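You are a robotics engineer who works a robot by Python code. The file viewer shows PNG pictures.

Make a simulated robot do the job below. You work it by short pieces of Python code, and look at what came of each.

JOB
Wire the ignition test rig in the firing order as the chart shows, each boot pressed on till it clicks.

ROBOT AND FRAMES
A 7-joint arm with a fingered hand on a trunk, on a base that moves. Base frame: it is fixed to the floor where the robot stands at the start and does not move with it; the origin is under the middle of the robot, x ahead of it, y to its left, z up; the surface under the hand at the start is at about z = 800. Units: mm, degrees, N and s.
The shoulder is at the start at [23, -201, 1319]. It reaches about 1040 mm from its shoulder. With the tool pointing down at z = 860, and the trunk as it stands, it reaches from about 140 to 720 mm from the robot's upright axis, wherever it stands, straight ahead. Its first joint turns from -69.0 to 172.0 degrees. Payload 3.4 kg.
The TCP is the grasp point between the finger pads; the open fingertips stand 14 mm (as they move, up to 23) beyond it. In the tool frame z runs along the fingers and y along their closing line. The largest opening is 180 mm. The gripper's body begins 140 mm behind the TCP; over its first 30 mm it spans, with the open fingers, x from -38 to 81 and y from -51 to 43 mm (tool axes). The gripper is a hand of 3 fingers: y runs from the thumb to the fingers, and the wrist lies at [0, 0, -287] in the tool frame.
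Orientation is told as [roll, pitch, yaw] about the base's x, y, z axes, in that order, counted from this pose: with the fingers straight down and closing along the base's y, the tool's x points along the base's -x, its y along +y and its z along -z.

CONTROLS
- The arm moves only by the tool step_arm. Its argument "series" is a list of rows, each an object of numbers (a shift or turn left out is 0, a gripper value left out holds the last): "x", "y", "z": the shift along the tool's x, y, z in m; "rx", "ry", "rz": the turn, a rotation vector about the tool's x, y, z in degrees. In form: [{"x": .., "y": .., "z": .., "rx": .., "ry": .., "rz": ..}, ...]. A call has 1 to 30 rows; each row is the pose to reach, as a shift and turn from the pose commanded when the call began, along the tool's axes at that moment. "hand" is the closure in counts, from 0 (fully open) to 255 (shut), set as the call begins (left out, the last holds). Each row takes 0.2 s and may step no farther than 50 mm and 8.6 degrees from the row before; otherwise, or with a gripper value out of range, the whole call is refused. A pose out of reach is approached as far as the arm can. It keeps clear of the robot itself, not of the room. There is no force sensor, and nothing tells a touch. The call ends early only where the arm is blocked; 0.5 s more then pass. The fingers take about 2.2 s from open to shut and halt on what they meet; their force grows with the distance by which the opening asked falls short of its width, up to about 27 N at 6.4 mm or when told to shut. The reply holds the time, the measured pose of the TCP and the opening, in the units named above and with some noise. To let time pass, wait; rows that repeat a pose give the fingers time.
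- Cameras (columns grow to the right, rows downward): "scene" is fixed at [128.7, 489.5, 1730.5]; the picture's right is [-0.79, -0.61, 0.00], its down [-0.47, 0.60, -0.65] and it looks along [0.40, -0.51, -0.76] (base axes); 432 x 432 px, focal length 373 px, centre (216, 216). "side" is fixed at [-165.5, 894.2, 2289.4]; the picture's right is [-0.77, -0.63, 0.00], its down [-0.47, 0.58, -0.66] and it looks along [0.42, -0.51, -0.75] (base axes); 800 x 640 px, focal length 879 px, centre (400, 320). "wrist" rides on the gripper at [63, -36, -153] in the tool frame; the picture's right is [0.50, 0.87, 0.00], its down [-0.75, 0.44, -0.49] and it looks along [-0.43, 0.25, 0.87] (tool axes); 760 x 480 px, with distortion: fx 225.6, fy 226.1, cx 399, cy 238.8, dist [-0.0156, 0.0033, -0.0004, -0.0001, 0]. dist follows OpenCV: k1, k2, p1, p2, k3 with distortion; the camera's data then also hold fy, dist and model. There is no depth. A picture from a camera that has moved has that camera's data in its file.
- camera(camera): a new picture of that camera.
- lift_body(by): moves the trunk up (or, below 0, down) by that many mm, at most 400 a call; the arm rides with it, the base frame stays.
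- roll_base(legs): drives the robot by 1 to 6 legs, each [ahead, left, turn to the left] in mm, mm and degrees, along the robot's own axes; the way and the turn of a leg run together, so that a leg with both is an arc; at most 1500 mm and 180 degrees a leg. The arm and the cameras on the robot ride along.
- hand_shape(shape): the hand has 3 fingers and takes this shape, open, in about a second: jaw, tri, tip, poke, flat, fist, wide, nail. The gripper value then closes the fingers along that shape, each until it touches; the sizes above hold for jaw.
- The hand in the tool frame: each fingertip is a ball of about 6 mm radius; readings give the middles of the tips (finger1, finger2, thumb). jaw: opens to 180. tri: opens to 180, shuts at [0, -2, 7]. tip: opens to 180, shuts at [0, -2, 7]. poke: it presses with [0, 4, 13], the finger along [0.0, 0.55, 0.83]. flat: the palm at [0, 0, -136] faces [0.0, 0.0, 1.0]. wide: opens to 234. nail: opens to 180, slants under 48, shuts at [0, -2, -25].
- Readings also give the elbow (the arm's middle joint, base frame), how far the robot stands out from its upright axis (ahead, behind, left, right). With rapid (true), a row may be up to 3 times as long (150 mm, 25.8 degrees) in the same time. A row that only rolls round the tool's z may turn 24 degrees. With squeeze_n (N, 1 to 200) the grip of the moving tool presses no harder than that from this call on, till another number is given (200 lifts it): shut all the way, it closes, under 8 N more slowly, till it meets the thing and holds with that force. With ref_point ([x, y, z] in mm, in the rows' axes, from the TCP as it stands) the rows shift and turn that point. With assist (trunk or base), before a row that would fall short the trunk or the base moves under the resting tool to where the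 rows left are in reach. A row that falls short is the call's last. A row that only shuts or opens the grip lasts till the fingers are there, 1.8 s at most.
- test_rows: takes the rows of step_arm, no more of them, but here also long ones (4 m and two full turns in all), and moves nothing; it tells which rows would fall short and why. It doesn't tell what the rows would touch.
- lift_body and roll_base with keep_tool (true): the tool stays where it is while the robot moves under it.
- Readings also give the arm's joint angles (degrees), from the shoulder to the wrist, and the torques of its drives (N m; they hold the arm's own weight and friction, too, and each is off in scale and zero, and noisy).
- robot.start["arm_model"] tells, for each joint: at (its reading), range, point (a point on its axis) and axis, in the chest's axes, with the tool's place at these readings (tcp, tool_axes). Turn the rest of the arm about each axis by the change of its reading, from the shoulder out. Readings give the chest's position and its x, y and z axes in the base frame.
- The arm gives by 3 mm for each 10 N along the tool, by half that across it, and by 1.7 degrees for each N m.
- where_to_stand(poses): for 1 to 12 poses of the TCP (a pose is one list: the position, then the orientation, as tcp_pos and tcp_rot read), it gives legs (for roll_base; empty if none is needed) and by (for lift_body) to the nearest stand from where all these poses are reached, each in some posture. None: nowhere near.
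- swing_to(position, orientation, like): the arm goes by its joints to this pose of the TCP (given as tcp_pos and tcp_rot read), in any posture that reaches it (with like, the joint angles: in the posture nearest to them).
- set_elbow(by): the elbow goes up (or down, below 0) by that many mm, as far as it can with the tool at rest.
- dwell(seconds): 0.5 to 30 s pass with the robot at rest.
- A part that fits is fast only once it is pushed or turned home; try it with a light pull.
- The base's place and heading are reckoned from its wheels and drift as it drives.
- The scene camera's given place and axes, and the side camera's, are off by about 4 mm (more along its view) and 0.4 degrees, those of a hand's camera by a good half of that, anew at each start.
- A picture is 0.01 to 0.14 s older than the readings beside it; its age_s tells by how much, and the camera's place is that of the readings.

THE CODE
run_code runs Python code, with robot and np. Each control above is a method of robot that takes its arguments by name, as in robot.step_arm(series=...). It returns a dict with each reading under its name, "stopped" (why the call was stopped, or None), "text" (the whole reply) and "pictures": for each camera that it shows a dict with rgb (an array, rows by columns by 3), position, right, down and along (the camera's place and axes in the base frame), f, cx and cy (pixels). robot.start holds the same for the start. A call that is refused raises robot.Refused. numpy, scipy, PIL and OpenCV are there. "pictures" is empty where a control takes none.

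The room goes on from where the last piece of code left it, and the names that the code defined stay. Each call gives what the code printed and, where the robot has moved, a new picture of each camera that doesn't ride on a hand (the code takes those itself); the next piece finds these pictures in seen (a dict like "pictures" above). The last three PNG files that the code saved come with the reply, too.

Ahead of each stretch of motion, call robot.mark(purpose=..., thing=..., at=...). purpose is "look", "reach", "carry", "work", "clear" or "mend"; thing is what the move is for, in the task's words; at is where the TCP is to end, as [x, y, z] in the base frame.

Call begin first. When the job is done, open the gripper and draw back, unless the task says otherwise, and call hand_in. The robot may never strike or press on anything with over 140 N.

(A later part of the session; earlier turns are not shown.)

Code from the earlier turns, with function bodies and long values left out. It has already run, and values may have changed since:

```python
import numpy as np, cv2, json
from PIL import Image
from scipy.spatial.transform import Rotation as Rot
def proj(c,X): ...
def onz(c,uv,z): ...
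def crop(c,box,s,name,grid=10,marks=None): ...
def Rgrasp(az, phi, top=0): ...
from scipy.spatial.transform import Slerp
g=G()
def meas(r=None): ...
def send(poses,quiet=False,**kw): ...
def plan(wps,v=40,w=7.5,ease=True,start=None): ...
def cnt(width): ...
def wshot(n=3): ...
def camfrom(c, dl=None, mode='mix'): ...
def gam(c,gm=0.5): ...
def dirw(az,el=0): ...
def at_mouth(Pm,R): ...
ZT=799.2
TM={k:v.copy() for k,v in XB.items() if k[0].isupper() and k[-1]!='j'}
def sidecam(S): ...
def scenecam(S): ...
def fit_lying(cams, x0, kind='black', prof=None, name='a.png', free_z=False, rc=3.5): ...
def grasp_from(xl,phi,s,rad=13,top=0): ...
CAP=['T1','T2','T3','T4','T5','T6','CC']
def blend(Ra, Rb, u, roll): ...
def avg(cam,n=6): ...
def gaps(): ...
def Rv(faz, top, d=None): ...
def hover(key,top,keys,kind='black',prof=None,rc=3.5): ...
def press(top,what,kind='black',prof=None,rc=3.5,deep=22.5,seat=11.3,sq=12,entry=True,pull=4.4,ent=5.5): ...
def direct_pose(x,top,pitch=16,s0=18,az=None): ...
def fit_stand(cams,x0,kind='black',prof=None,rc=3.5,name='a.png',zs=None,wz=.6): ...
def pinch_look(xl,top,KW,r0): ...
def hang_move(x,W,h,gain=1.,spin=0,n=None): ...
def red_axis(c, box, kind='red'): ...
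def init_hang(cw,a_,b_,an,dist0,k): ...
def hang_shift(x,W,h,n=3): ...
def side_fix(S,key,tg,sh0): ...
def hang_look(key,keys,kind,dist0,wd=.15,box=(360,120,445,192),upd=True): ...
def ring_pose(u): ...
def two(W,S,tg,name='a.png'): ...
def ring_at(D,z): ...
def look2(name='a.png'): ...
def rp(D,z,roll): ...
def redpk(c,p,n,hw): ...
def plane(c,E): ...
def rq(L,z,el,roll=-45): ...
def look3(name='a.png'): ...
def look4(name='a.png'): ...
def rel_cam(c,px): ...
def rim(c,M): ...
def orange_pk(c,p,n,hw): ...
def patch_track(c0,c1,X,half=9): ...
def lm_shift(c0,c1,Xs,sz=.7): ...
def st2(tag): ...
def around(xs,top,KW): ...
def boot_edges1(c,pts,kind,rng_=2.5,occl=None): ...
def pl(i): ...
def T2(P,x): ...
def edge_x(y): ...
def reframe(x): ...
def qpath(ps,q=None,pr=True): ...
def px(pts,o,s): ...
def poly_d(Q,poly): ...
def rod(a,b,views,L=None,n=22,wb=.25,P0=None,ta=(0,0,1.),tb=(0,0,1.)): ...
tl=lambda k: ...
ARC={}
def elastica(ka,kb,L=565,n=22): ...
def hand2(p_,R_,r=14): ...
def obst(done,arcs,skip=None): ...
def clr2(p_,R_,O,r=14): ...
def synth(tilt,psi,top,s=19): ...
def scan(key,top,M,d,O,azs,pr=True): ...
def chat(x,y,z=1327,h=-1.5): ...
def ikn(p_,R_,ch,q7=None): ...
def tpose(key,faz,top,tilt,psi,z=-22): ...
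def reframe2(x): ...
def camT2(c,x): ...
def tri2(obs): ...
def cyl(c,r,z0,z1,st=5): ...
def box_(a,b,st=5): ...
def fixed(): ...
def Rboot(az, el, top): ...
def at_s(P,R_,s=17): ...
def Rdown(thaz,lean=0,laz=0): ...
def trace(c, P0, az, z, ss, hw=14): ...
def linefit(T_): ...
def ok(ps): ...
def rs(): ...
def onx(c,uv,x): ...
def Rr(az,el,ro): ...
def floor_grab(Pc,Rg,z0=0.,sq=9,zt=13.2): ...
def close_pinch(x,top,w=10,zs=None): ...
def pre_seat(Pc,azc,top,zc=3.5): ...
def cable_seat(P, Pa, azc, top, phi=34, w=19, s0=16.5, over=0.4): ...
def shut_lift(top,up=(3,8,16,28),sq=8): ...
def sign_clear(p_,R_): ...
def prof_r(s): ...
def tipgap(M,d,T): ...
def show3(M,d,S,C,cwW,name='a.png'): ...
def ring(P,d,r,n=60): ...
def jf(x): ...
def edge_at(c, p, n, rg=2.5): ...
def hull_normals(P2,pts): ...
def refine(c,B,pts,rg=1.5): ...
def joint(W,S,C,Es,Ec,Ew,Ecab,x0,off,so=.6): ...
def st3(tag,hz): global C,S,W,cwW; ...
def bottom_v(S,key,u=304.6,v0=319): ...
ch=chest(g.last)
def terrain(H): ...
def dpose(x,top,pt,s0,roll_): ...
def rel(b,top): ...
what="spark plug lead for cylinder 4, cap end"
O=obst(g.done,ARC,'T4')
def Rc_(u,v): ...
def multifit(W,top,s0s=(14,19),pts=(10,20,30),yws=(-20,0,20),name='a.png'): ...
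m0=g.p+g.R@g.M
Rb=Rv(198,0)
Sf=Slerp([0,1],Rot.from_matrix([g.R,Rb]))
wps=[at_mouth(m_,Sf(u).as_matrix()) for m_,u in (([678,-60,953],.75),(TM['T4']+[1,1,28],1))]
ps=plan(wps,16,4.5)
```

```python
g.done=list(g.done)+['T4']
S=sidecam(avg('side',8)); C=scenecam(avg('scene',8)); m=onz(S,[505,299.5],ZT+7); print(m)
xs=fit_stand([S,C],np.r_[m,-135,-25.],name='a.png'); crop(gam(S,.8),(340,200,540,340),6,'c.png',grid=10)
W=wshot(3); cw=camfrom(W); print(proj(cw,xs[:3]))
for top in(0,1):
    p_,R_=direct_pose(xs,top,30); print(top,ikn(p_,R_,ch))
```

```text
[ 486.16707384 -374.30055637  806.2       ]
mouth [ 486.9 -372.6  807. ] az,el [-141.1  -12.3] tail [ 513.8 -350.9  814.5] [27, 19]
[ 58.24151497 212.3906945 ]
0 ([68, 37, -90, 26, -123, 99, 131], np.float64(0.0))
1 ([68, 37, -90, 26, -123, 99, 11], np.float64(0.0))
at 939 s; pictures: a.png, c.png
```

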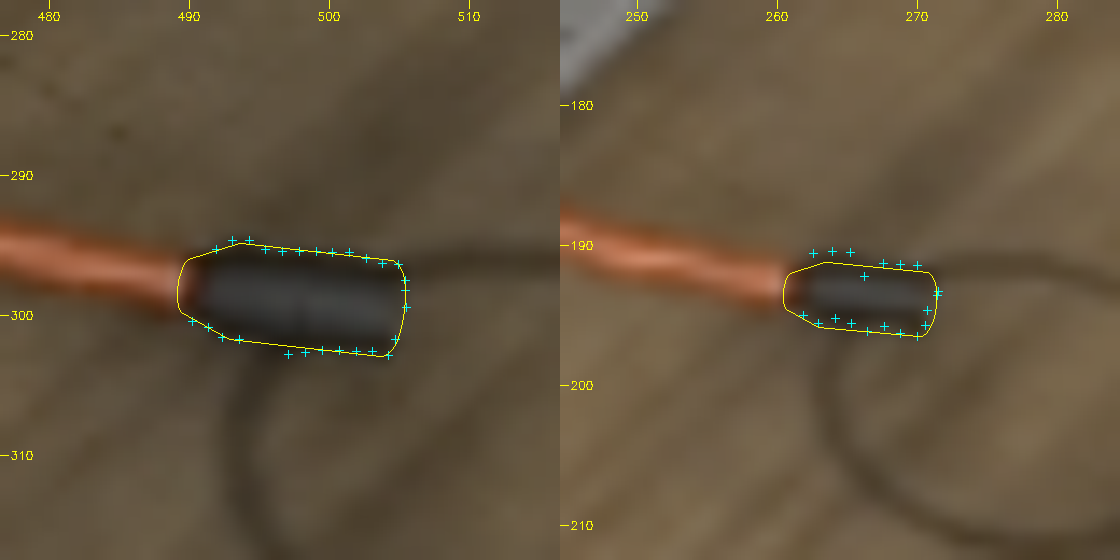

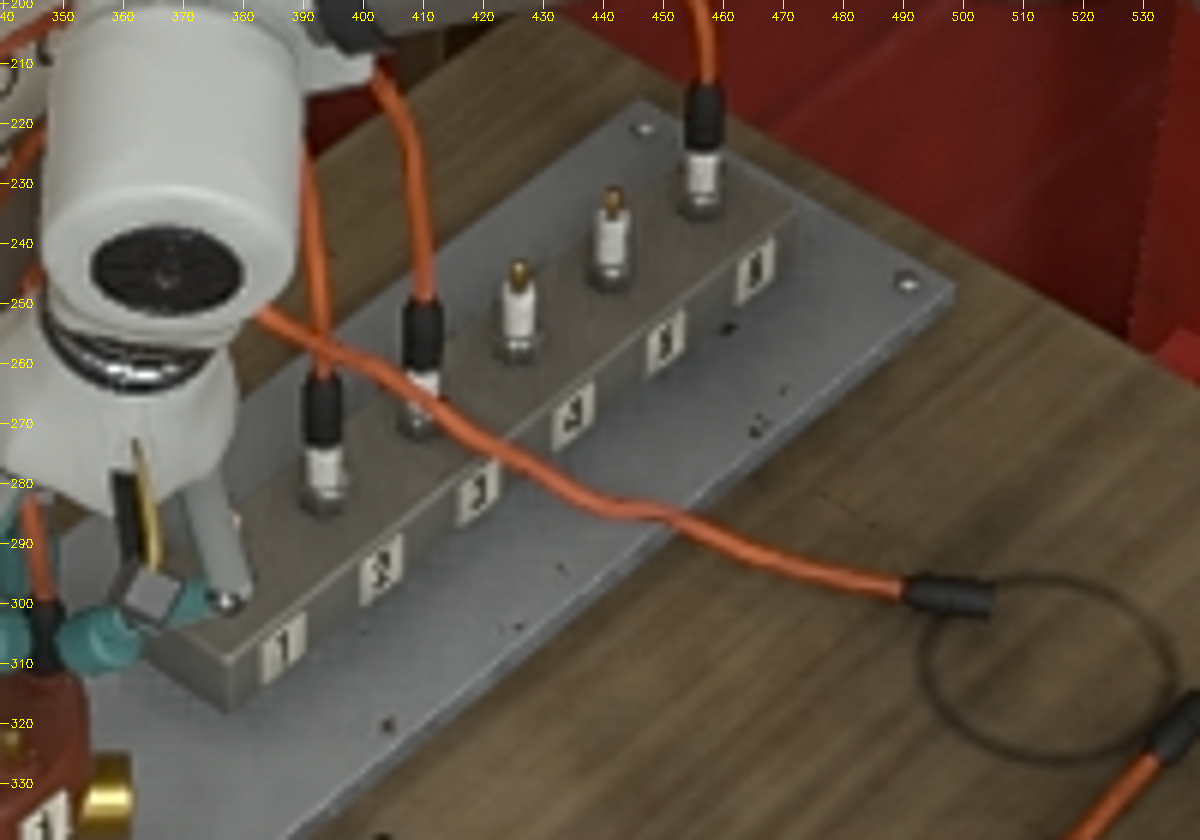

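```python
R_=g.RA; p_=g.pA-[0,0,g.n0-.5]; Rg1=direct_pose(xs,1,30)[1]; h=dirw(180)
print(np.degrees(Rot.from_matrix(R_.T@Rg1).as_rotvec()).round())
wps=[(p_+h*8+[0,0,18],R_),(p_+h*42+[0,4,42],R_),([600,-55,1000],blend(R_,Rg1,(.05,.15),-170)),([555,-90,1000],blend(R_,Rg1,(.2,.4),-170))]
ps=plan(wps,30,8,start=(p_,R_)); O=obst(g.done,ARC,'T4'); print(len(ps),[clr2(*a,O,r=19)[0][:3] for a in ps]); qpath(ps)
```

```text
[  36.   70. -132.]
12 [(9.6, 'CC', '1'), (32.4, 'aK', '1'), (53.0, 'T1', '1'), (73.7, 'T1', '1'), (90.3, 'aK', '2'), (99.8, 'aK', '2'), (107.2, 'aK', '2'), (115.3, 'aK', '2'), (122.5, 'aK', '2'), (127.0, 'aK', '2'), (128.6, 'aK', '2'), (129.2, 'aK', '2')]
[[ 103   47 -120   83  -94   58 -161    0]
 [ 108   52 -120   93  -96   62 -159    0]
 [ 116   53 -127  101  -94   64 -170    0]
 [ 129   45 -145  109  -94   56 -170   33]
 [ 128   43 -145  116 -102   60 -170   72]
 [ 127   40 -145  120 -107   63 -170  105]] [ 127   40 -145  120 -108   64 -170  111]
at 939 s; pictures: none, as the robot has not moved
```

```python
wps=[(p_+h*8+[0,0,18],R_),(p_+h*42+[0,4,42],R_),([600,-55,1000],blend(R_,Rg1,(.05,.12),200)),([550,-90,1000],blend(R_,Rg1,(.2,.35),200))]
ps=plan(wps,30,8,start=(p_,R_)); print(len(ps),[clr2(*a,O,r=19)[0][:3] for a in ps]); qp=qpath(ps)
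if qp[:,-1].max()<1 and ok(ps):
    robot.mark(purpose="clear",thing=what,at=[550,-90,1000])
    send([(p_,R_),(p_,R_)],hand=cnt(30),squeeze_n=8,quiet=True); send(ps)
    S=sidecam(avg('side',8)); C=scenecam(avg('scene',8)); W=wshot(3); cw=camfrom(W); Image.fromarray(gam(W,.85)['rgb']).save('b.png'); crop(gam(S,.8),(290,170,560,370),5,'c.png',grid=10)
```

```text
14 [(9.3, 'CC', '1'), (31.9, 'aK', '1'), (51.9, 'T1', '1'), (68.8, 'T1', '1'), (84.8, 'T1', '1'), (96.1, 'T1', '1'), (102.1, 'T1', '1'), (108.3, 'T1', '1'), (114.9, 'T1', '1'), (121.6, 'aK', '1'), (127.4, 'aK', '1'), (133.3, 'aK', '1'), (136.6, 'aK', '1'), (138.1, 'aK', '1')]
[[ 103   47 -120   83  -94   58 -161    0]
 [ 108   51 -120   93  -96   62 -154    0]
 [ 111   55 -120  100  -97   67 -136    0]
 [ 112   56 -120  104  -97   70 -120    0]
 [ 113   57 -120  106  -97   73 -104    0]
 [ 113   58 -121  106  -97   76  -91    0]
 [ 113   59 -121  104  -95   77  -82    0]] [ 113   59 -121  104  -95   78  -81    0]
t 943.0 pos [ 549.   -91.6 1000.9] err [-1.  -1.6  0.9] rot [0.3 0.  0.1] w 31.7 stop None
  q [113.0, 58.8, -120.1, 104.5, -95.0, 78.4, -80.1] tau [19.5, -7.6, 9.59, 0.95, 0.81, -0.22, 0.14] elbow [259.8, -271.3, 1375.8] tips [[18.7, 10.8, 7.4], [-18.7, 11.7, 7.1], [-0.2, -22.2, 6.7]] chest [62.8, 251.9, 1304.7]
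at 943 s; pictures: scene, side, b.png, c.png
```

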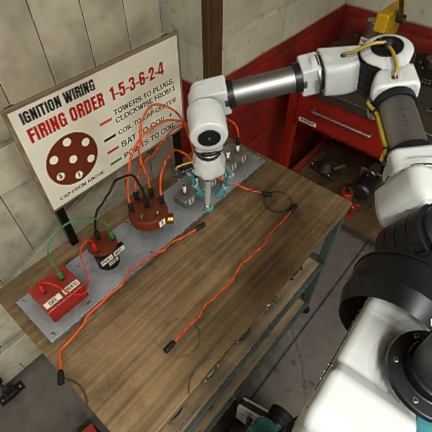

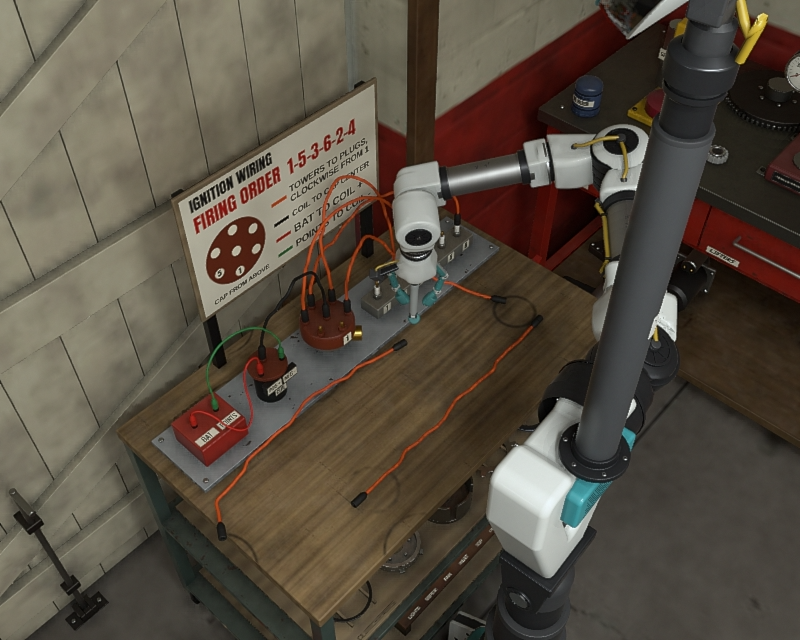

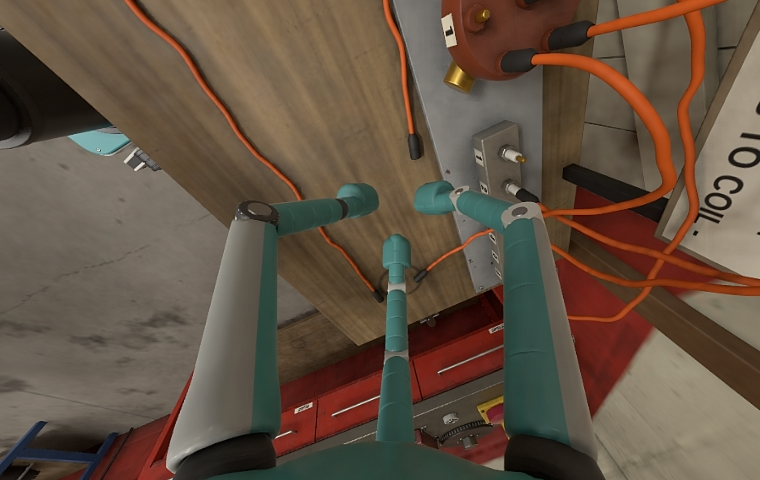

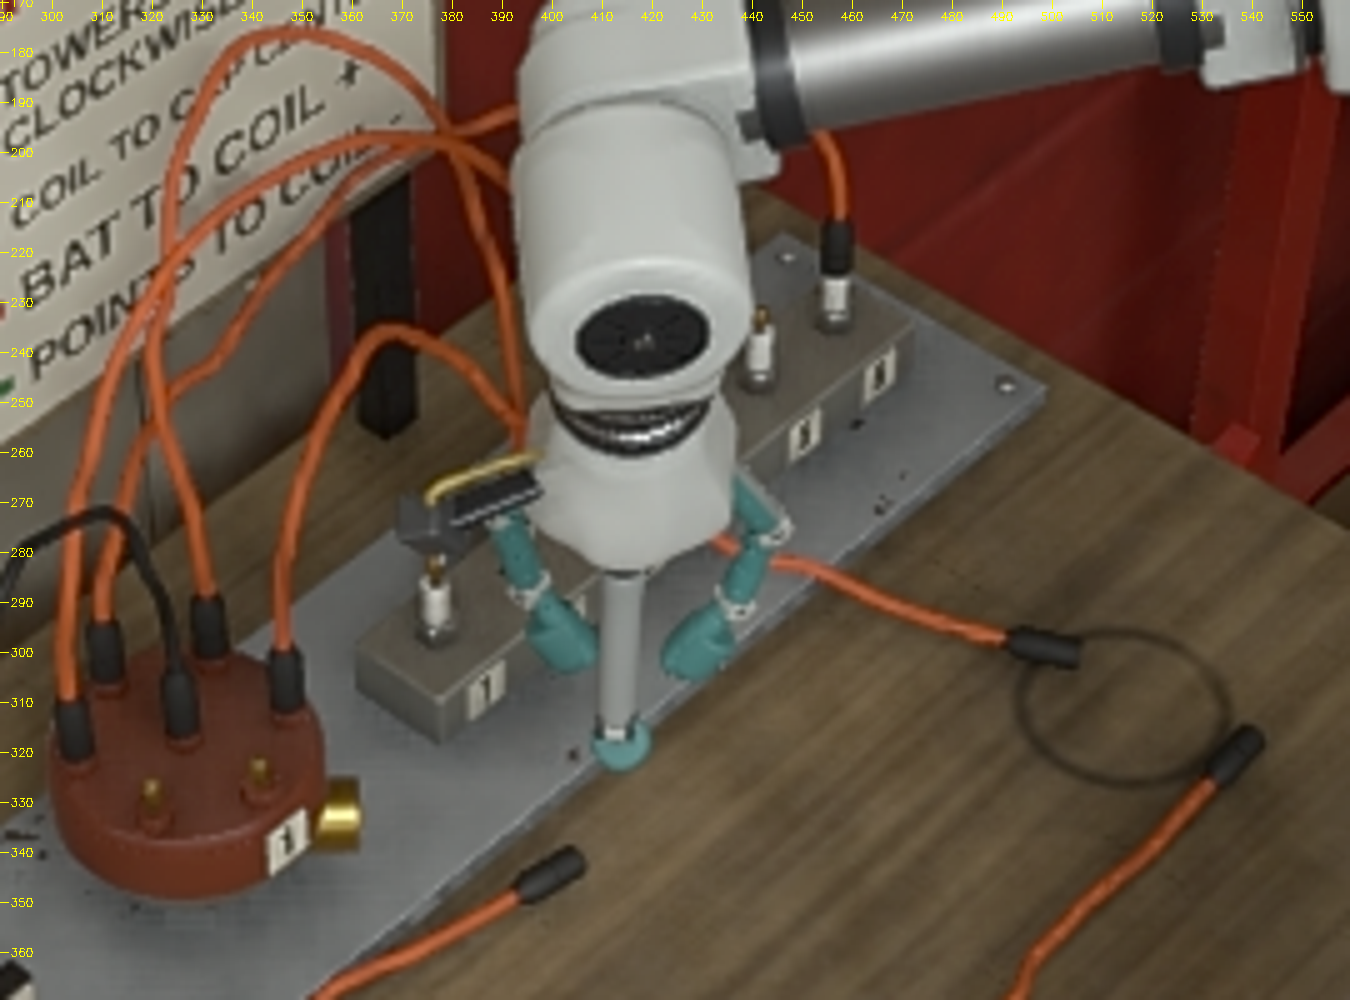

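```python
xs=fit_stand([S,cw,C],xs,name='a.png')
db=dirw(xs[3],xs[4]); tailD=xs[:3]-db*35.3
Ds=[(346.3,299),(346.5,285),(349,270),(354,254),(361,242),(367,236),(377,238.5),(386,246),(393,254),(434,279),(445,282),(453,283.5),(465,289.5),(478,295),(491,297.5)]
Dw=[(534,60),(560,61),(590,67),(620,85),(645,112),(660,140),(668,175),(662,192),(640,202),(600,211),(560,212),(540,215),(494,230),(478,235),(465,245),(445,256),(428,269)]
P0=np.array([tl('T4'),[705,-80,1000],[710,-140,1030],[690,-220,980],[630,-270,900],[570,-310,845],tailD])
PD=rod(tl('T4'),tailD,[(S,Ds),(cw,Dw,1.)],L=565,P0=P0,tb=-db); print(PD.round().tolist())
O=obst(g.done,{**ARC,'D':PD[:-2]})
for pt in(24,30,36):
    p_,R_=direct_pose(xs,1,pt,18); print(pt,terrain(hand2(p_,R_,17))[:2],terrain(hand2(p_,R_,13))[:1],clr2(p_,R_,O,17)[:3])
```

```text
mouth [ 483.7 -371.6  807. ] az,el [-152.    -8.6] tail [ 514.5 -355.2  812.3] [29, 19, 20]
len 562.0 cost 34.7
[[702.0, -64.0, 943.0], [701.0, -63.0, 969.0], [702.0, -68.0, 994.0], [705.0, -82.0, 1015.0], [710.0, -102.0, 1030.0], [714.0, -126.0, 1038.0], [720.0, -151.0, 1039.0], [726.0, -173.0, 1028.0], [728.0, -192.0, 1011.0], [727.0, -209.0, 992.0], [723.0, -223.0, 971.0], [716.0, -233.0, 948.0], [705.0, -242.0, 927.0], [691.0, -253.0, 909.0], [675.0, -264.0, 893.0], [657.0, -275.0, 878.0], [639.0, -285.0, 863.0], [620.0, -298.0, 851.0], [601.0, -313.0, 844.0], [581.0, -325.0, 833.0], [559.0, -333.0, 823.0], [537.0, -343.0, 816.0], [514.0, -355.0, 812.0]]
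24 [(-5.9, '2'), (10.8, 't')] [(-4.2, '2')] [(-26.1, 'aA', 'p', 955), (-18.7, 'aD', 'p', 939), (-13.7, 'aF', 'p', 938)]
30 [(-4.3, '2'), (19.0, 't')] [(-2.7, '2')] [(-15.7, 'aF', 'p', 978), (-10.3, 'aA', 'p', 975), (6.4, 'aD', 'p', 952)]
36 [(-2.5, '2'), (26.8, 't')] [(-1.1, '2')] [(-8.3, 'aF', 'p', 998), (9.6, 'aA', 'p', 990), (28.1, 'aD', 'p', 857)]
at 943 s; pictures: a.png
```

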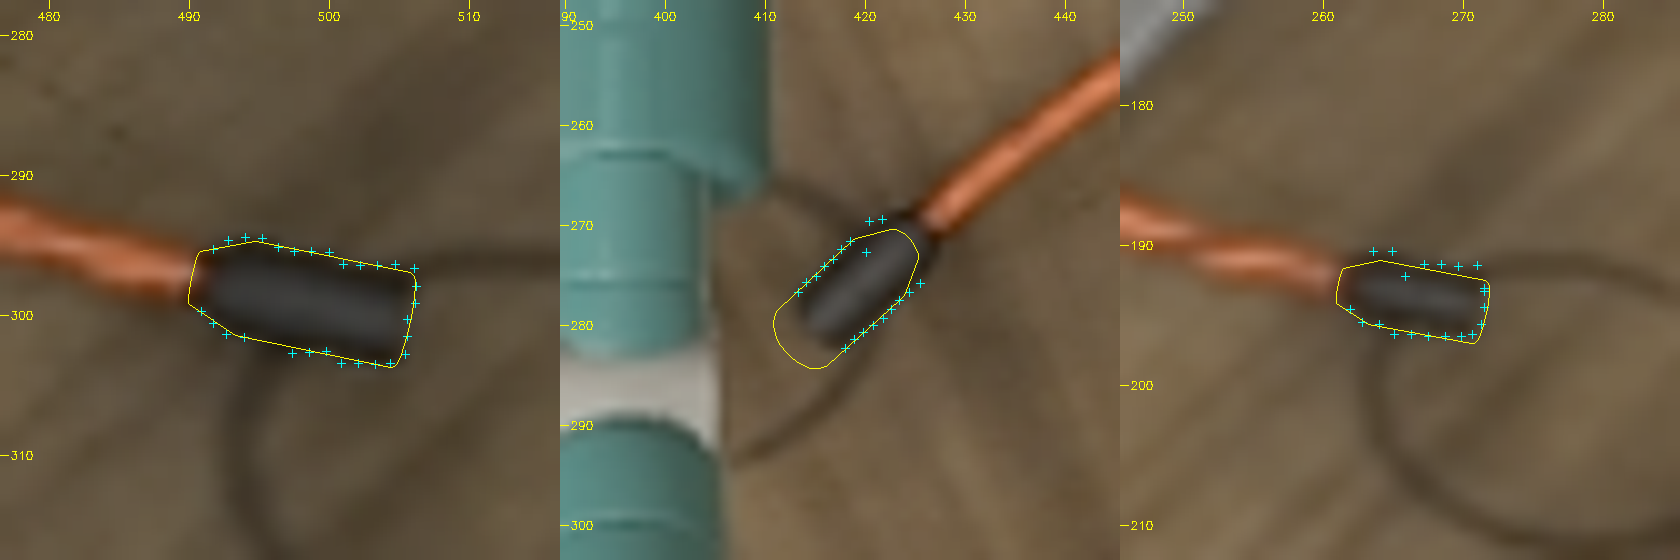

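```python
what="spark plug lead for cylinder 4, plug end"
xs=np.array([485.5,-371.5,807,-148,-11.])
for az in(-148,-141,-135):
    p_,R_=direct_pose(xs,1,37,18,az=az); print(az,terrain(hand2(p_,R_,16))[:1],clr2(p_,R_,O,17)[:3],ikn(p_,R_,ch))
pg,Rg=direct_pose(xs,1,37,18,az=-140); ph=pg-Rg[:,2]*50+[0,0,14]
wps=[([515,-200,965],blend(g.R,Rg,(.35,.5),140)),([505,-300,905],blend(g.R,Rg,(.8,.9),140)),(ph,Rg)]
ps=plan(wps,40,8); print(len(ps),[clr2(*a,O,r=19)[0][:3] for a in ps]); qp=qpath(ps)
```

```text
-148 [(-0.5, '2')] [(8.4, 'aF', 'p', 1005), (21.0, 'aA', 'p', 998), (29.3, 'aD', 't', 824)] ([69, 38, -90, 22, -116, 97, 12], np.float64(0.0))
-141 [(-0.5, '2')] [(21.4, 'aD', 't', 824), (27.2, 'aF', 'p', 1009), (28.2, 'aA', 'p', 994)] ([69, 43, -90, 35, -118, 97, 13], np.float64(0.0))
-135 [(-0.5, '2')] [(14.2, 'aD', 't', 830), (40.0, 'aA', 'p', 994), (45.0, 'aF', 'p', 1013)] ([69, 46, -90, 44, -121, 96, 13], np.float64(0.0))
20 [(103.1, 'aD', '1'), (109.2, 'aD', '1'), (115.8, 'aD', '1'), (122.7, 'aD', '1'), (131.0, 'aD', '1'), (128.9, 'aD', 'p'), (121.5, 'aD', 'p'), (115.8, 'aD', 'p'), (109.1, 'aF', 'p'), (103.0, 'aF', 'p'), (98.7, 'aF', 'p'), (95.2, 'aF', 'p'), (92.7, 'aF', 'p'), (91.2, 'aF', 'p'), (89.5, 'aF', 'p'), (77.5, 'aD', 't'), (62.1, 'aD', 't'), (38.5, 'aF', 'p'), (20.3, 'aF', 'p'), (12.3, 'aF', 'p')]
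[[ 113   59 -120  104  -95   79  -77    0]
 [ 112   60 -122  102  -96   82  -57    0]
 [ 111   61 -123   97  -96   85  -38    0]
 [ 109   61 -124   91  -95   86  -21    0]
 [ 105   57 -126   83  -96   89   -3    0]
 [  99   53 -127   70  -94   90   12    0]
 [  87   41 -127   42  -90   92   17    0]] [  85   39 -127   37  -90   92   16    0]
at 943 s; pictures: none, as the robot has not moved
```

```python
if qp[:,-1].max()<1 and ok(ps):
    robot.mark(purpose="reach",thing=what,at=list(pg.round())); send(ps,hand=cnt(24))
    W=wshot(4); cw=camfrom(W); Image.fromarray(gam(W,.85)['rgb']).save('b.png'); xs2=fit_stand([cw,S],xs+[3,2,0,0,0],name='a.png')
```

```text
t 948.3 pos [ 529.1 -339.9  869.6] err [-0.6 -2.3  2.8] rot [-0.1 -0.1 -0.3] w 24.4 stop None
  q [84.1, 40.3, -121.3, 39.4, -94.8, 94.1, 17.4] tau [27.46, 1.81, 5.52, -0.69, 0.42, 0.14, 0.14] elbow [362.7, -188.1, 1259.1] tips [[16.0, 9.1, 6.4], [-15.8, 8.8, 7.2], [0.4, -17.2, 6.3]] chest [63.2, 252.4, 1309.5]
mouth [ 489.1 -371.4  806.9] az,el [-162.1    0.2] tail [ 522.7 -360.5  806.8] [34, 17]
at 948 s; pictures: scene, side, b.png, a.png
```

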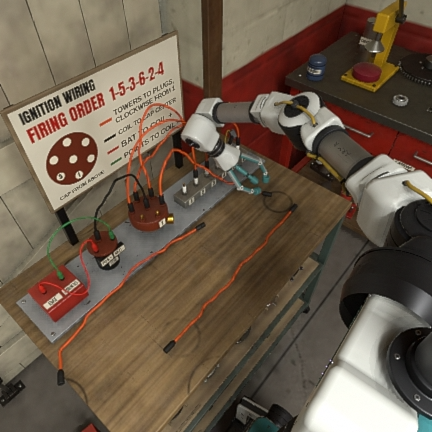

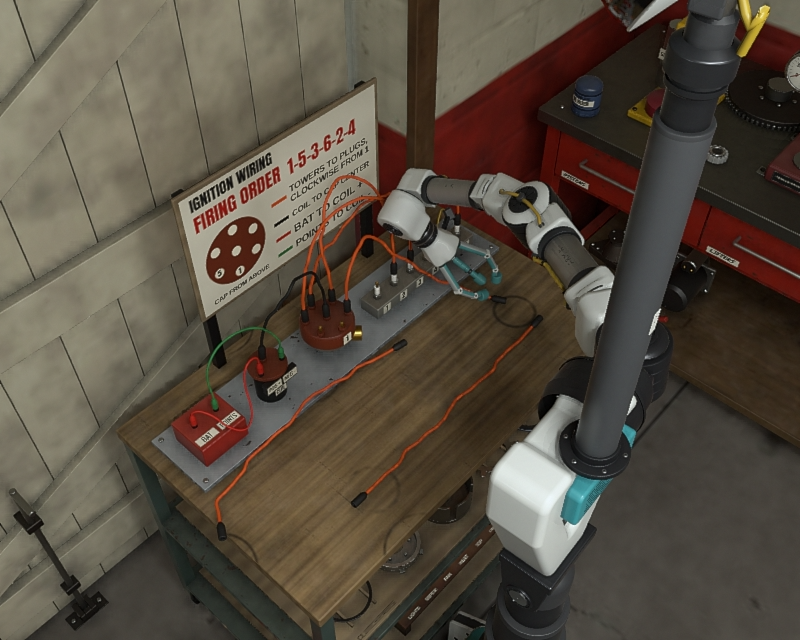

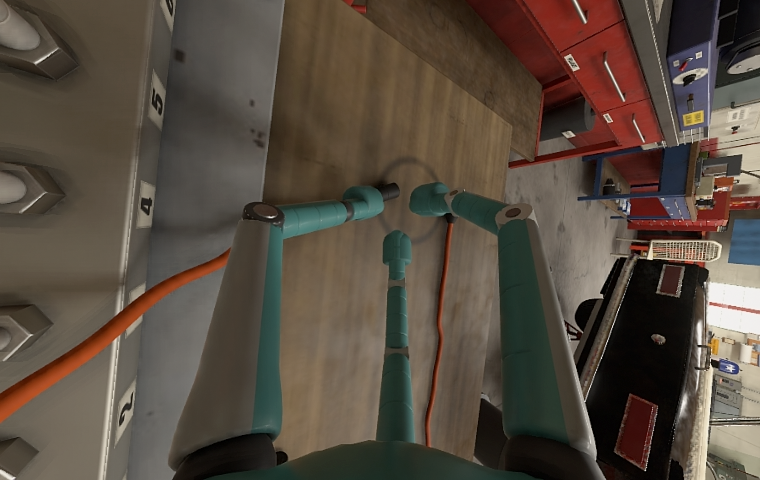

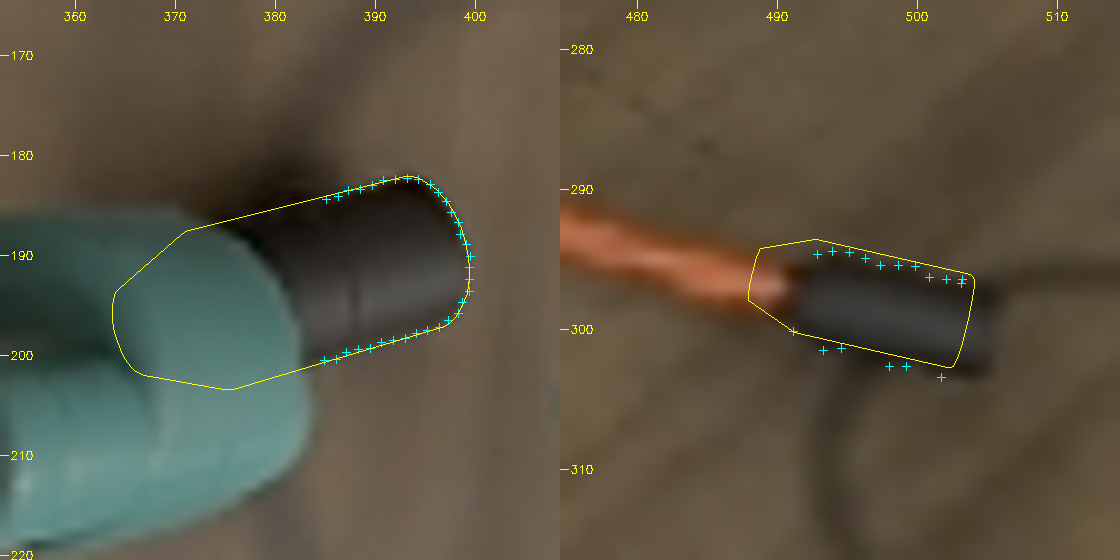

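```python
xl=fit_lying([cw],xs2,name=None); e=(W['tp']-W['cp'])/2
PD[-1]=xl[:3]-dirw(xl[3])*35.3; PD[-2]=PD[-1]+dirw(22)*25; PD[-3]=[569,-338,815]; O=obst(g.done,{**ARC,'D':PD[:-1]})
for az in(-160,-153,-147):
  for phi in(44,50,55):
    xx=xl.copy(); c0=xl[:3]-dirw(xl[3])*18.5; xx[:3]=c0+dirw(az)*18.5; xx[3]=az; xy,Rg=grasp_from(xx,phi,18.5,top=1); pg=np.r_[xy,ZT+6.8+7*np.sin(np.radians(phi))+8.2*np.cos(np.radians(phi))]
    print(az,phi,pg.round(1),terrain(hand2(pg,Rg,16.5)),clr2(pg,Rg,O,17)[:3])
```

```text
mouth [ 489.2 -371.4  807. ] az,el [-161.9    0. ] tail [ 522.8 -360.4  807. ] [35]
-160 44 [ 507.3 -365.4  816.8] [(-0.4, '2'), (26.6, 't'), (60.4, 't')] [(-23.7, 'aF', 'p', 990), (21.2, 'aA', 'p', 990), (24.1, 'aD', '2', 807)]
-160 50 [ 506.4 -365.8  816.6] [(0.7, '2'), (33.5, 't'), (68.8, 't')] [(0.7, 'aF', 'p', 1005), (24.6, 'aD', '2', 807), (39.4, 'aA', 'p', 1006)]
-160 55 [ 505.6 -366.1  816.4] [(0.8, '2'), (38.9, 't'), (74.8, 't')] [(22.1, 'aF', 'p', 1013), (25.3, 'aD', '2', 807), (54.5, 'aC', 'p', 1039)]
-153 44 [ 507.3 -365.4  816.8] [(-0.4, '2'), (25.9, 't'), (61.3, 't')] [(-16.8, 'aF', 'p', 994), (8.9, 'aA', 'p', 990), (21.0, 'aD', 't', 807)]
-153 50 [ 506.4 -365.8  816.6] [(0.7, '2'), (32.6, 't'), (68.5, 't')] [(3.1, 'aF', 'p', 1009), (21.6, 'aD', 't', 807), (31.4, 'aA', 'p', 1002)]
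-153 55 [ 505.6 -366.2  816.4] [(0.8, '2'), (37.7, 't'), (73.4, 't')] [(22.3, 'aD', 't', 807), (23.2, 'aF', 'p', 1013), (51.7, 'aA', 'p', 1014)]
-147 44 [ 507.2 -365.3  816.8] [(-0.4, '2'), (25.8, 't'), (63.0, 't')] [(-0.9, 'aF', 'p', 998), (6.7, 'aA', 'p', 990), (17.4, 'aD', 't', 807)]
-147 50 [ 506.4 -365.9  816.6] [(0.7, '2'), (32.3, 't'), (68.9, 't')] [(12.3, 'aF', 'p', 1009), (18.1, 'aD', 't', 807), (30.2, 'aA', 'p', 1002)]
-147 55 [ 505.7 -366.3  816.4] [(0.8, '2'), (37.1, 't'), (73.0, 't')] [(18.8, 'aD', 't', 807), (29.2, 'aF', 'p', 1013), (51.0, 'aA', 'p', 1014)]
at 948 s; pictures: none, as the robot has not moved
```

```python
az,phi=-153,50; xx=xl.copy(); c0=xl[:3]-dirw(xl[3])*19; xx[:3]=c0+dirw(az)*19; xx[3]=az; xy,Rg=grasp_from(xx,phi,19,top=1); pg=np.r_[xy,ZT+18.2]-e*[1,1,.7]
Sf=Slerp([0,1],Rot.from_matrix([g.R,Rg])); d0=g.p-pg
ps=[(pg+d0*[a**1.7,a**1.7,a],Sf(1-a*a).as_matrix()) for a in (.8,.52,.26,.09,0)]; r0=g.last; print([clr2(*a,O,17)[0][:3] for a in ps])
if ok(ps): robot.mark(purpose="reach",thing=what,at=list(pg.round())); send(ps,hand=cnt(24)); x=pinch_look(xl,1,{},r0)
```

```text
[(6.5, 'aF', 'p'), (3.2, 'aF', 'p'), (2.6, 'aF', 'p'), (2.5, 'aF', 'p'), (2.2, 'aF', 'p')]
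t 949.8 pos [ 507.3 -366.7  819.5] err [ 0.1 -2.2  3.1] rot [-0.1  0.1 -0. ] w 24.3 stop None
  q [73.1, 33.6, -120.4, 12.1, -85.0, 92.8, 10.5] tau [25.55, 3.65, 3.57, -1.61, 0.88, -0.18, 0.07] elbow [373.0, -152.9, 1194.2] tips [[16.0, 9.1, 6.4], [-16.4, 10.1, 6.7], [0.4, -17.2, 6.3]] chest [63.3, 250.7, 1307.5]
mouth [ 487.2 -370.8  806.8] az,el [-161.2    0.2] tail [ 520.6 -359.4  806.7] [38]
F [1.3 1.7 3.3] err [ 0.1 -2.2  3.1] in tool [ 4.9  8.  21.6 50.1  8.1] tips: s [ 2.6 20.9 25. ] side [  4.2 -15.6  16.2] up [18.1  0.2  1.1] z [27.3  9.3 10.2]
at 950 s; pictures: scene, side, a.png, b.png
```

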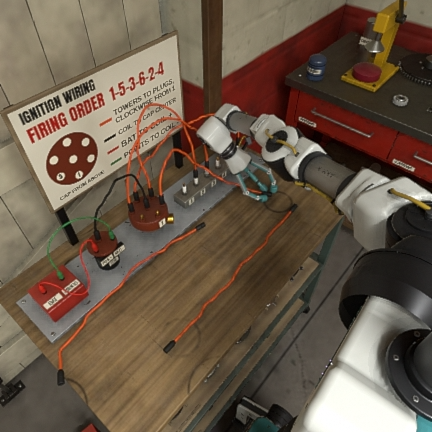

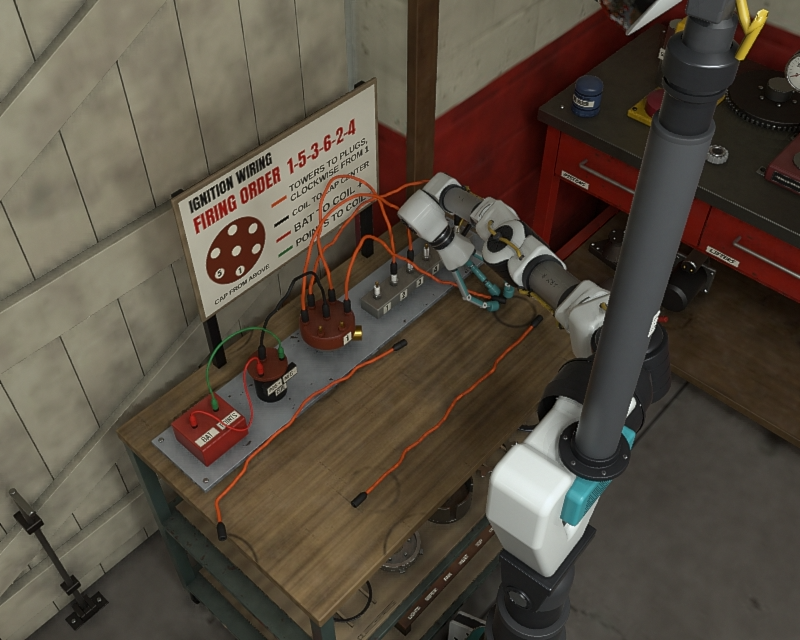

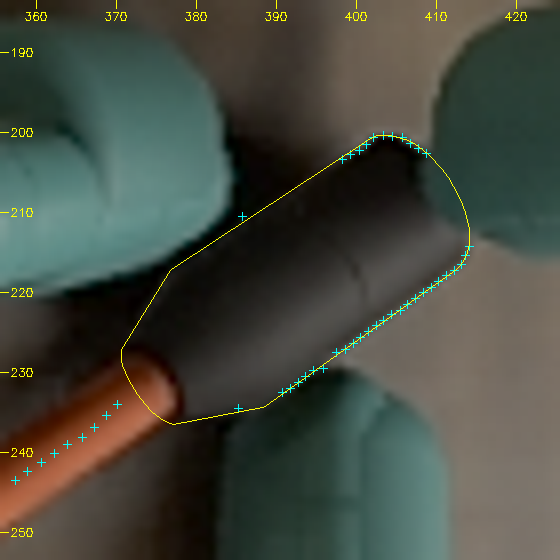

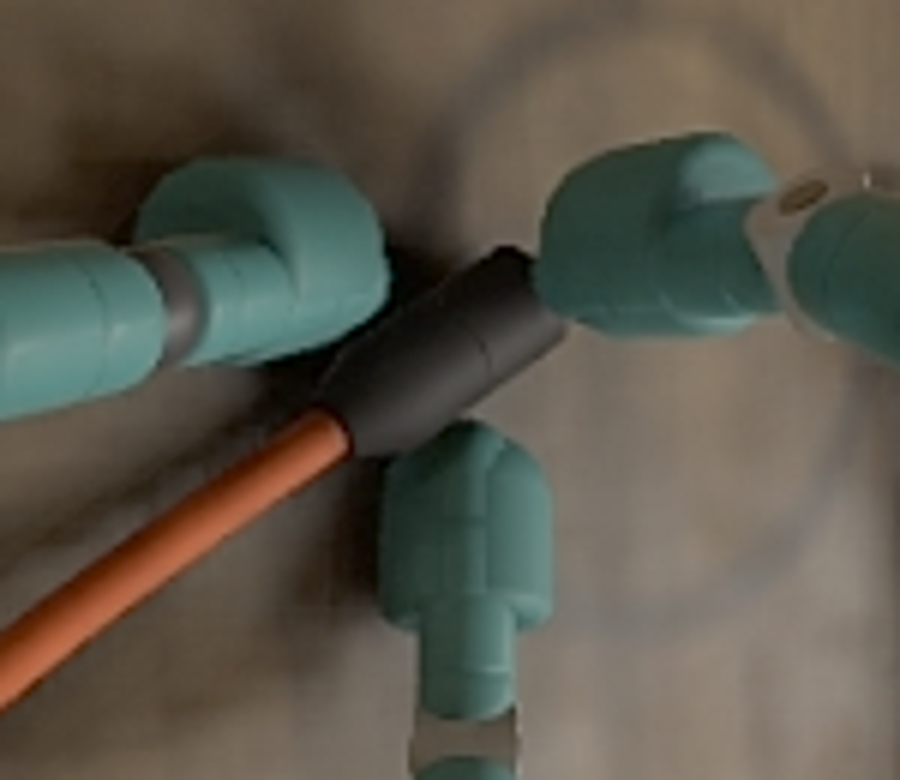

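```python
send([(g.p+dirw(-158)*3+[0,0,-1],g.R)],quiet=True); W=close_pinch(x,1); pm,Rm=meas(); print(g.last['fingertips'],(Rm@g.d).round(3),(pm+Rm@(g.M-g.d*17)).round(1)); rel(g.bx,1)
```

```text
err [ 0.6 -3.   4.2] F [-2.  -2.1  1.4] w 16.6 tips z [22.0, 7.3, 8.1]
mouth [ 4.08  7.44 20.56] pitch,yaw [45.8  9.9] n 29 5 rms 0.17 s [ 6.3 17.6 21.6] dist [15.3 11.8 11.9] under [-5. 10.]
[[12.1, 6.3, 6.1], [-12.8, 7.6, 7.7], [-0.2, -12.9, 7.3]] [-0.954 -0.291 -0.068] [ 502.5 -368.4  807.2]
s [ 6.3 17.6 21.6] up [15.3 -3.   1.9] side [  1.3 -11.5  11.8]
at 952 s; pictures: scene, side, a.png
```

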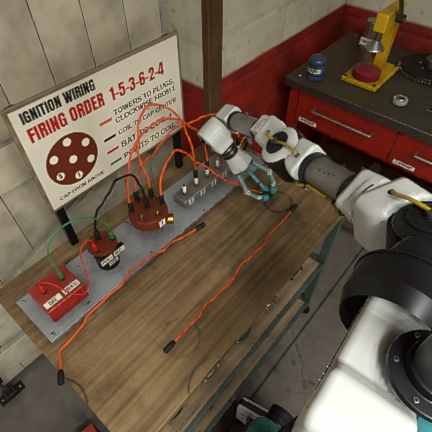

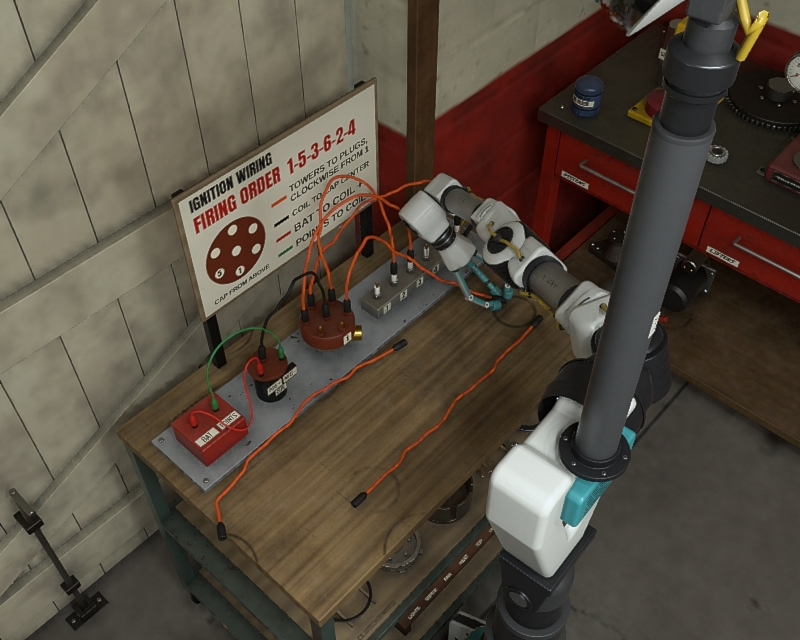

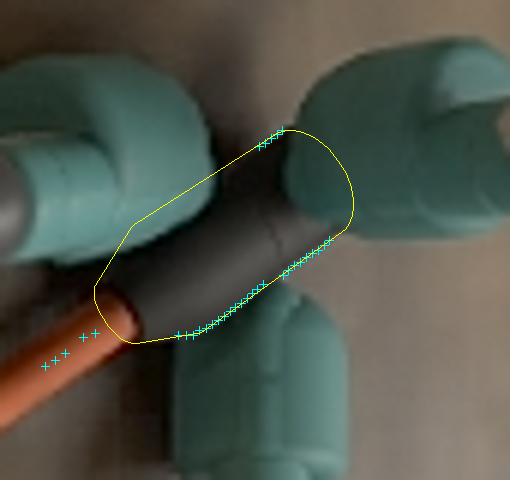

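```python
robot.mark(purpose="carry",thing=what,at=[697,-346,895])
P0=g.p+g.R@(g.M-g.d*17); R1=Rgrasp(-138,62,1); Sf=Slerp([0,1],Rot.from_matrix([g.R,R1])); P1=np.array([527,-272,ZT+15.])
ps=[(g.p+[0,0,2],g.R),(g.p+[0,0,4.5],g.R)]+[at_s(np.r_[P0[:2]+(P1[:2]-P0[:2])*a,P0[2]+5+(P1[2]-P0[2]-5)*a],Sf(a).as_matrix()) for a in(.05,.16,.3,.45,.6,.75,.88,.96,1)]
print([clr2(*a,obst(g.done,ARC),14)[0][:3] for a in ps])
if ok(ps):
    send(ps,squeeze_n=4); W=wshot(3); multifit(W,1,(17,22),(25,40),(0,10)); pm,Rm=meas(); print(Rm@g.d,(pm+Rm@g.M).round(1),gaps()); rel(g.bx,1); Image.fromarray(gam(W,.85)['rgb']).save('b.png')
```

```text
[(4.8, 'aF', 'p'), (5.2, 'aF', 'p'), (6.8, 'aF', 'p'), (11.8, 'aF', 'p'), (20.2, 'aF', 'p'), (30.3, 'aF', 'p'), (40.2, 'aA', 'p'), (49.2, 'aA', 'p'), (58.1, 'aA', 'p'), (63.9, 'aA', 'p'), (66.9, 'aA', 'p')]
t 954.8 pos [ 527.  -275.4  826. ] err [-1.  -2.3  1.7] rot [-0.   0.  -0.1] w 16.3 stop None
  q [85.9, 48.8, -119.5, 59.0, -91.8, 83.2, 27.2] tau [25.35, 1.08, 7.33, 0.47, 0.71, 0.1, 0.14] elbow [323.7, -229.5, 1269.4] tips [[9.5, 6.1, 7.0], [-11.7, 6.8, 7.6], [0.0, -14.2, 7.1]] chest [62.3, 250.5, 1308.7]
[(18, [4.3, 6.6, 19.2, 47.2, 11.8]), (18, [4.2, 6.6, 19.2, 46.8, 11.9]), (18, [4.2, 6.6, 19.2, 47.0, 12.0])]
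mouth [ 4.17  6.62 19.13] pitch,yaw [47.1 12. ] n 30 6 rms 0.21 s [ 5.6 15.8 21.4] dist [12.  11.6 11.8] under [-7. 14.]
[-0.84192788 -0.47735959 -0.25156562] [ 513.3 -282.8  812.4] [104. 172.  84.]
s [ 5.6 15.8 21.4] up [12.  -3.4  1.8] side [ -0.6 -11.2  11.7]
at 955 s; pictures: scene, side, a.png, b.png
```

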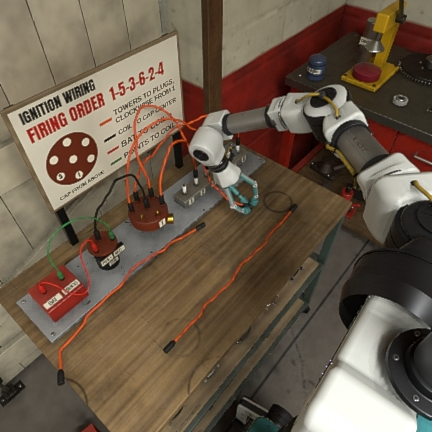

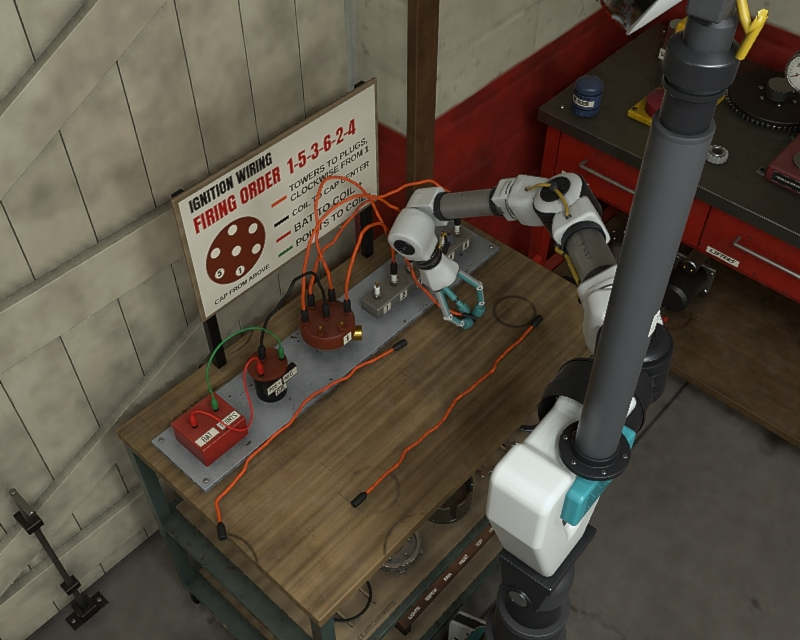

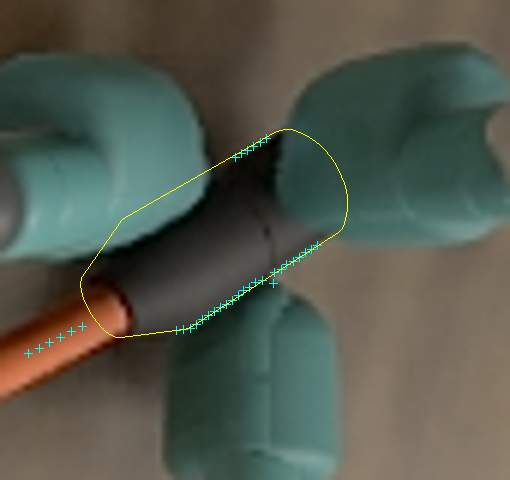

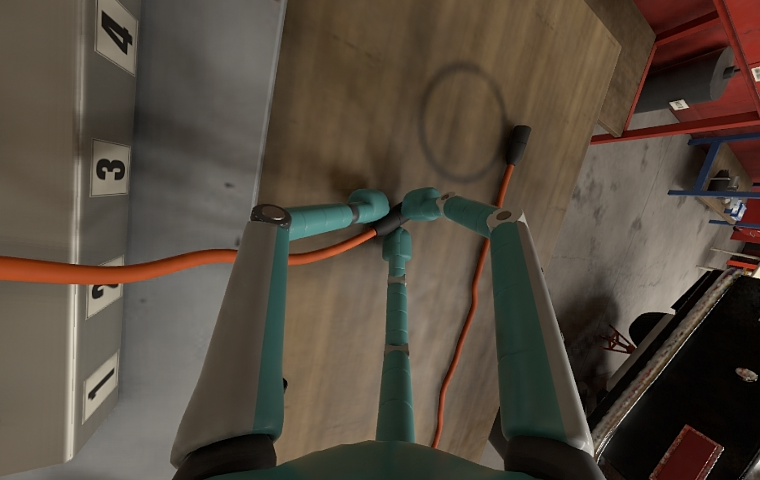

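```python
Mw=(pm+g.p)/2+Rm@g.M; e=(pm-g.p)/2; p0=g.p.copy(); p1=p0+[0,0,ZT+7.2-Mw[2]]; r0=g.last
xn=np.r_[Mw[:2],ZT+7,-148,-27]; pf,Rf=direct_pose(xn,1,34,17.5,az=-144); pf=pf-e; print((pf-p1).round(1),terrain(hand2(pf+e,Rf,16))[0])
Sf=Slerp([0,1],Rot.from_matrix([g.R,Rf]))
send([(p0+(p1-p0)*.6,g.R),(p1,g.R)],quiet=True)
send([(p1+(pf-p1)*a,Sf(a).as_matrix()) for a in(.05,.3,.65,1,1)],hand=cnt(23))
W2,x2,b=around(xn,1,{}); crop(gam(W2,.7),(300,150,470,290),6,'b.png',grid=0); rel(b,1)
S=sidecam(avg('side',6)); crop(gam(S,.8),(290,165,510,345),5,'c.png',grid=10)
```

```text
[2.3 2.9 0.2] (5.1, '2')
t 957.1 pos [ 527.5 -272.5  822.5] err [-2.8 -2.3  3.1] rot [-0.3  0.1 -0. ] w 24.1 stop None
  q [83.9, 46.2, -118.7, 53.6, -89.5, 85.0, 29.9] tau [25.21, 0.81, 7.21, -0.27, 0.81, 0.07, 0.07] elbow [335.2, -219.5, 1261.3] tips [[11.5, 7.5, 6.2], [-14.7, 8.5, 6.5], [0.1, -17.1, 6.0]] chest [62.3, 250.6, 1308.7]
mouth [ 517.  -282.6  806.1] az,el [-145.7  -29.8] tail [ 542.3 -265.3  823.6] [6]
[ 7.   1.7 20.9 31.   1.6] s [ 9.  19.8 21. ] dist [13.7 18.3 13.4] centre [-0.9  2.6 -0.4] F [-0.1  0.3 -0. ]
s [ 9.  19.8 21. ] up [13.3 -6.1 -5.3] side [ -3.3 -17.2  12.3]
at 957 s; pictures: scene, side, a.png, b.png, c.png
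```

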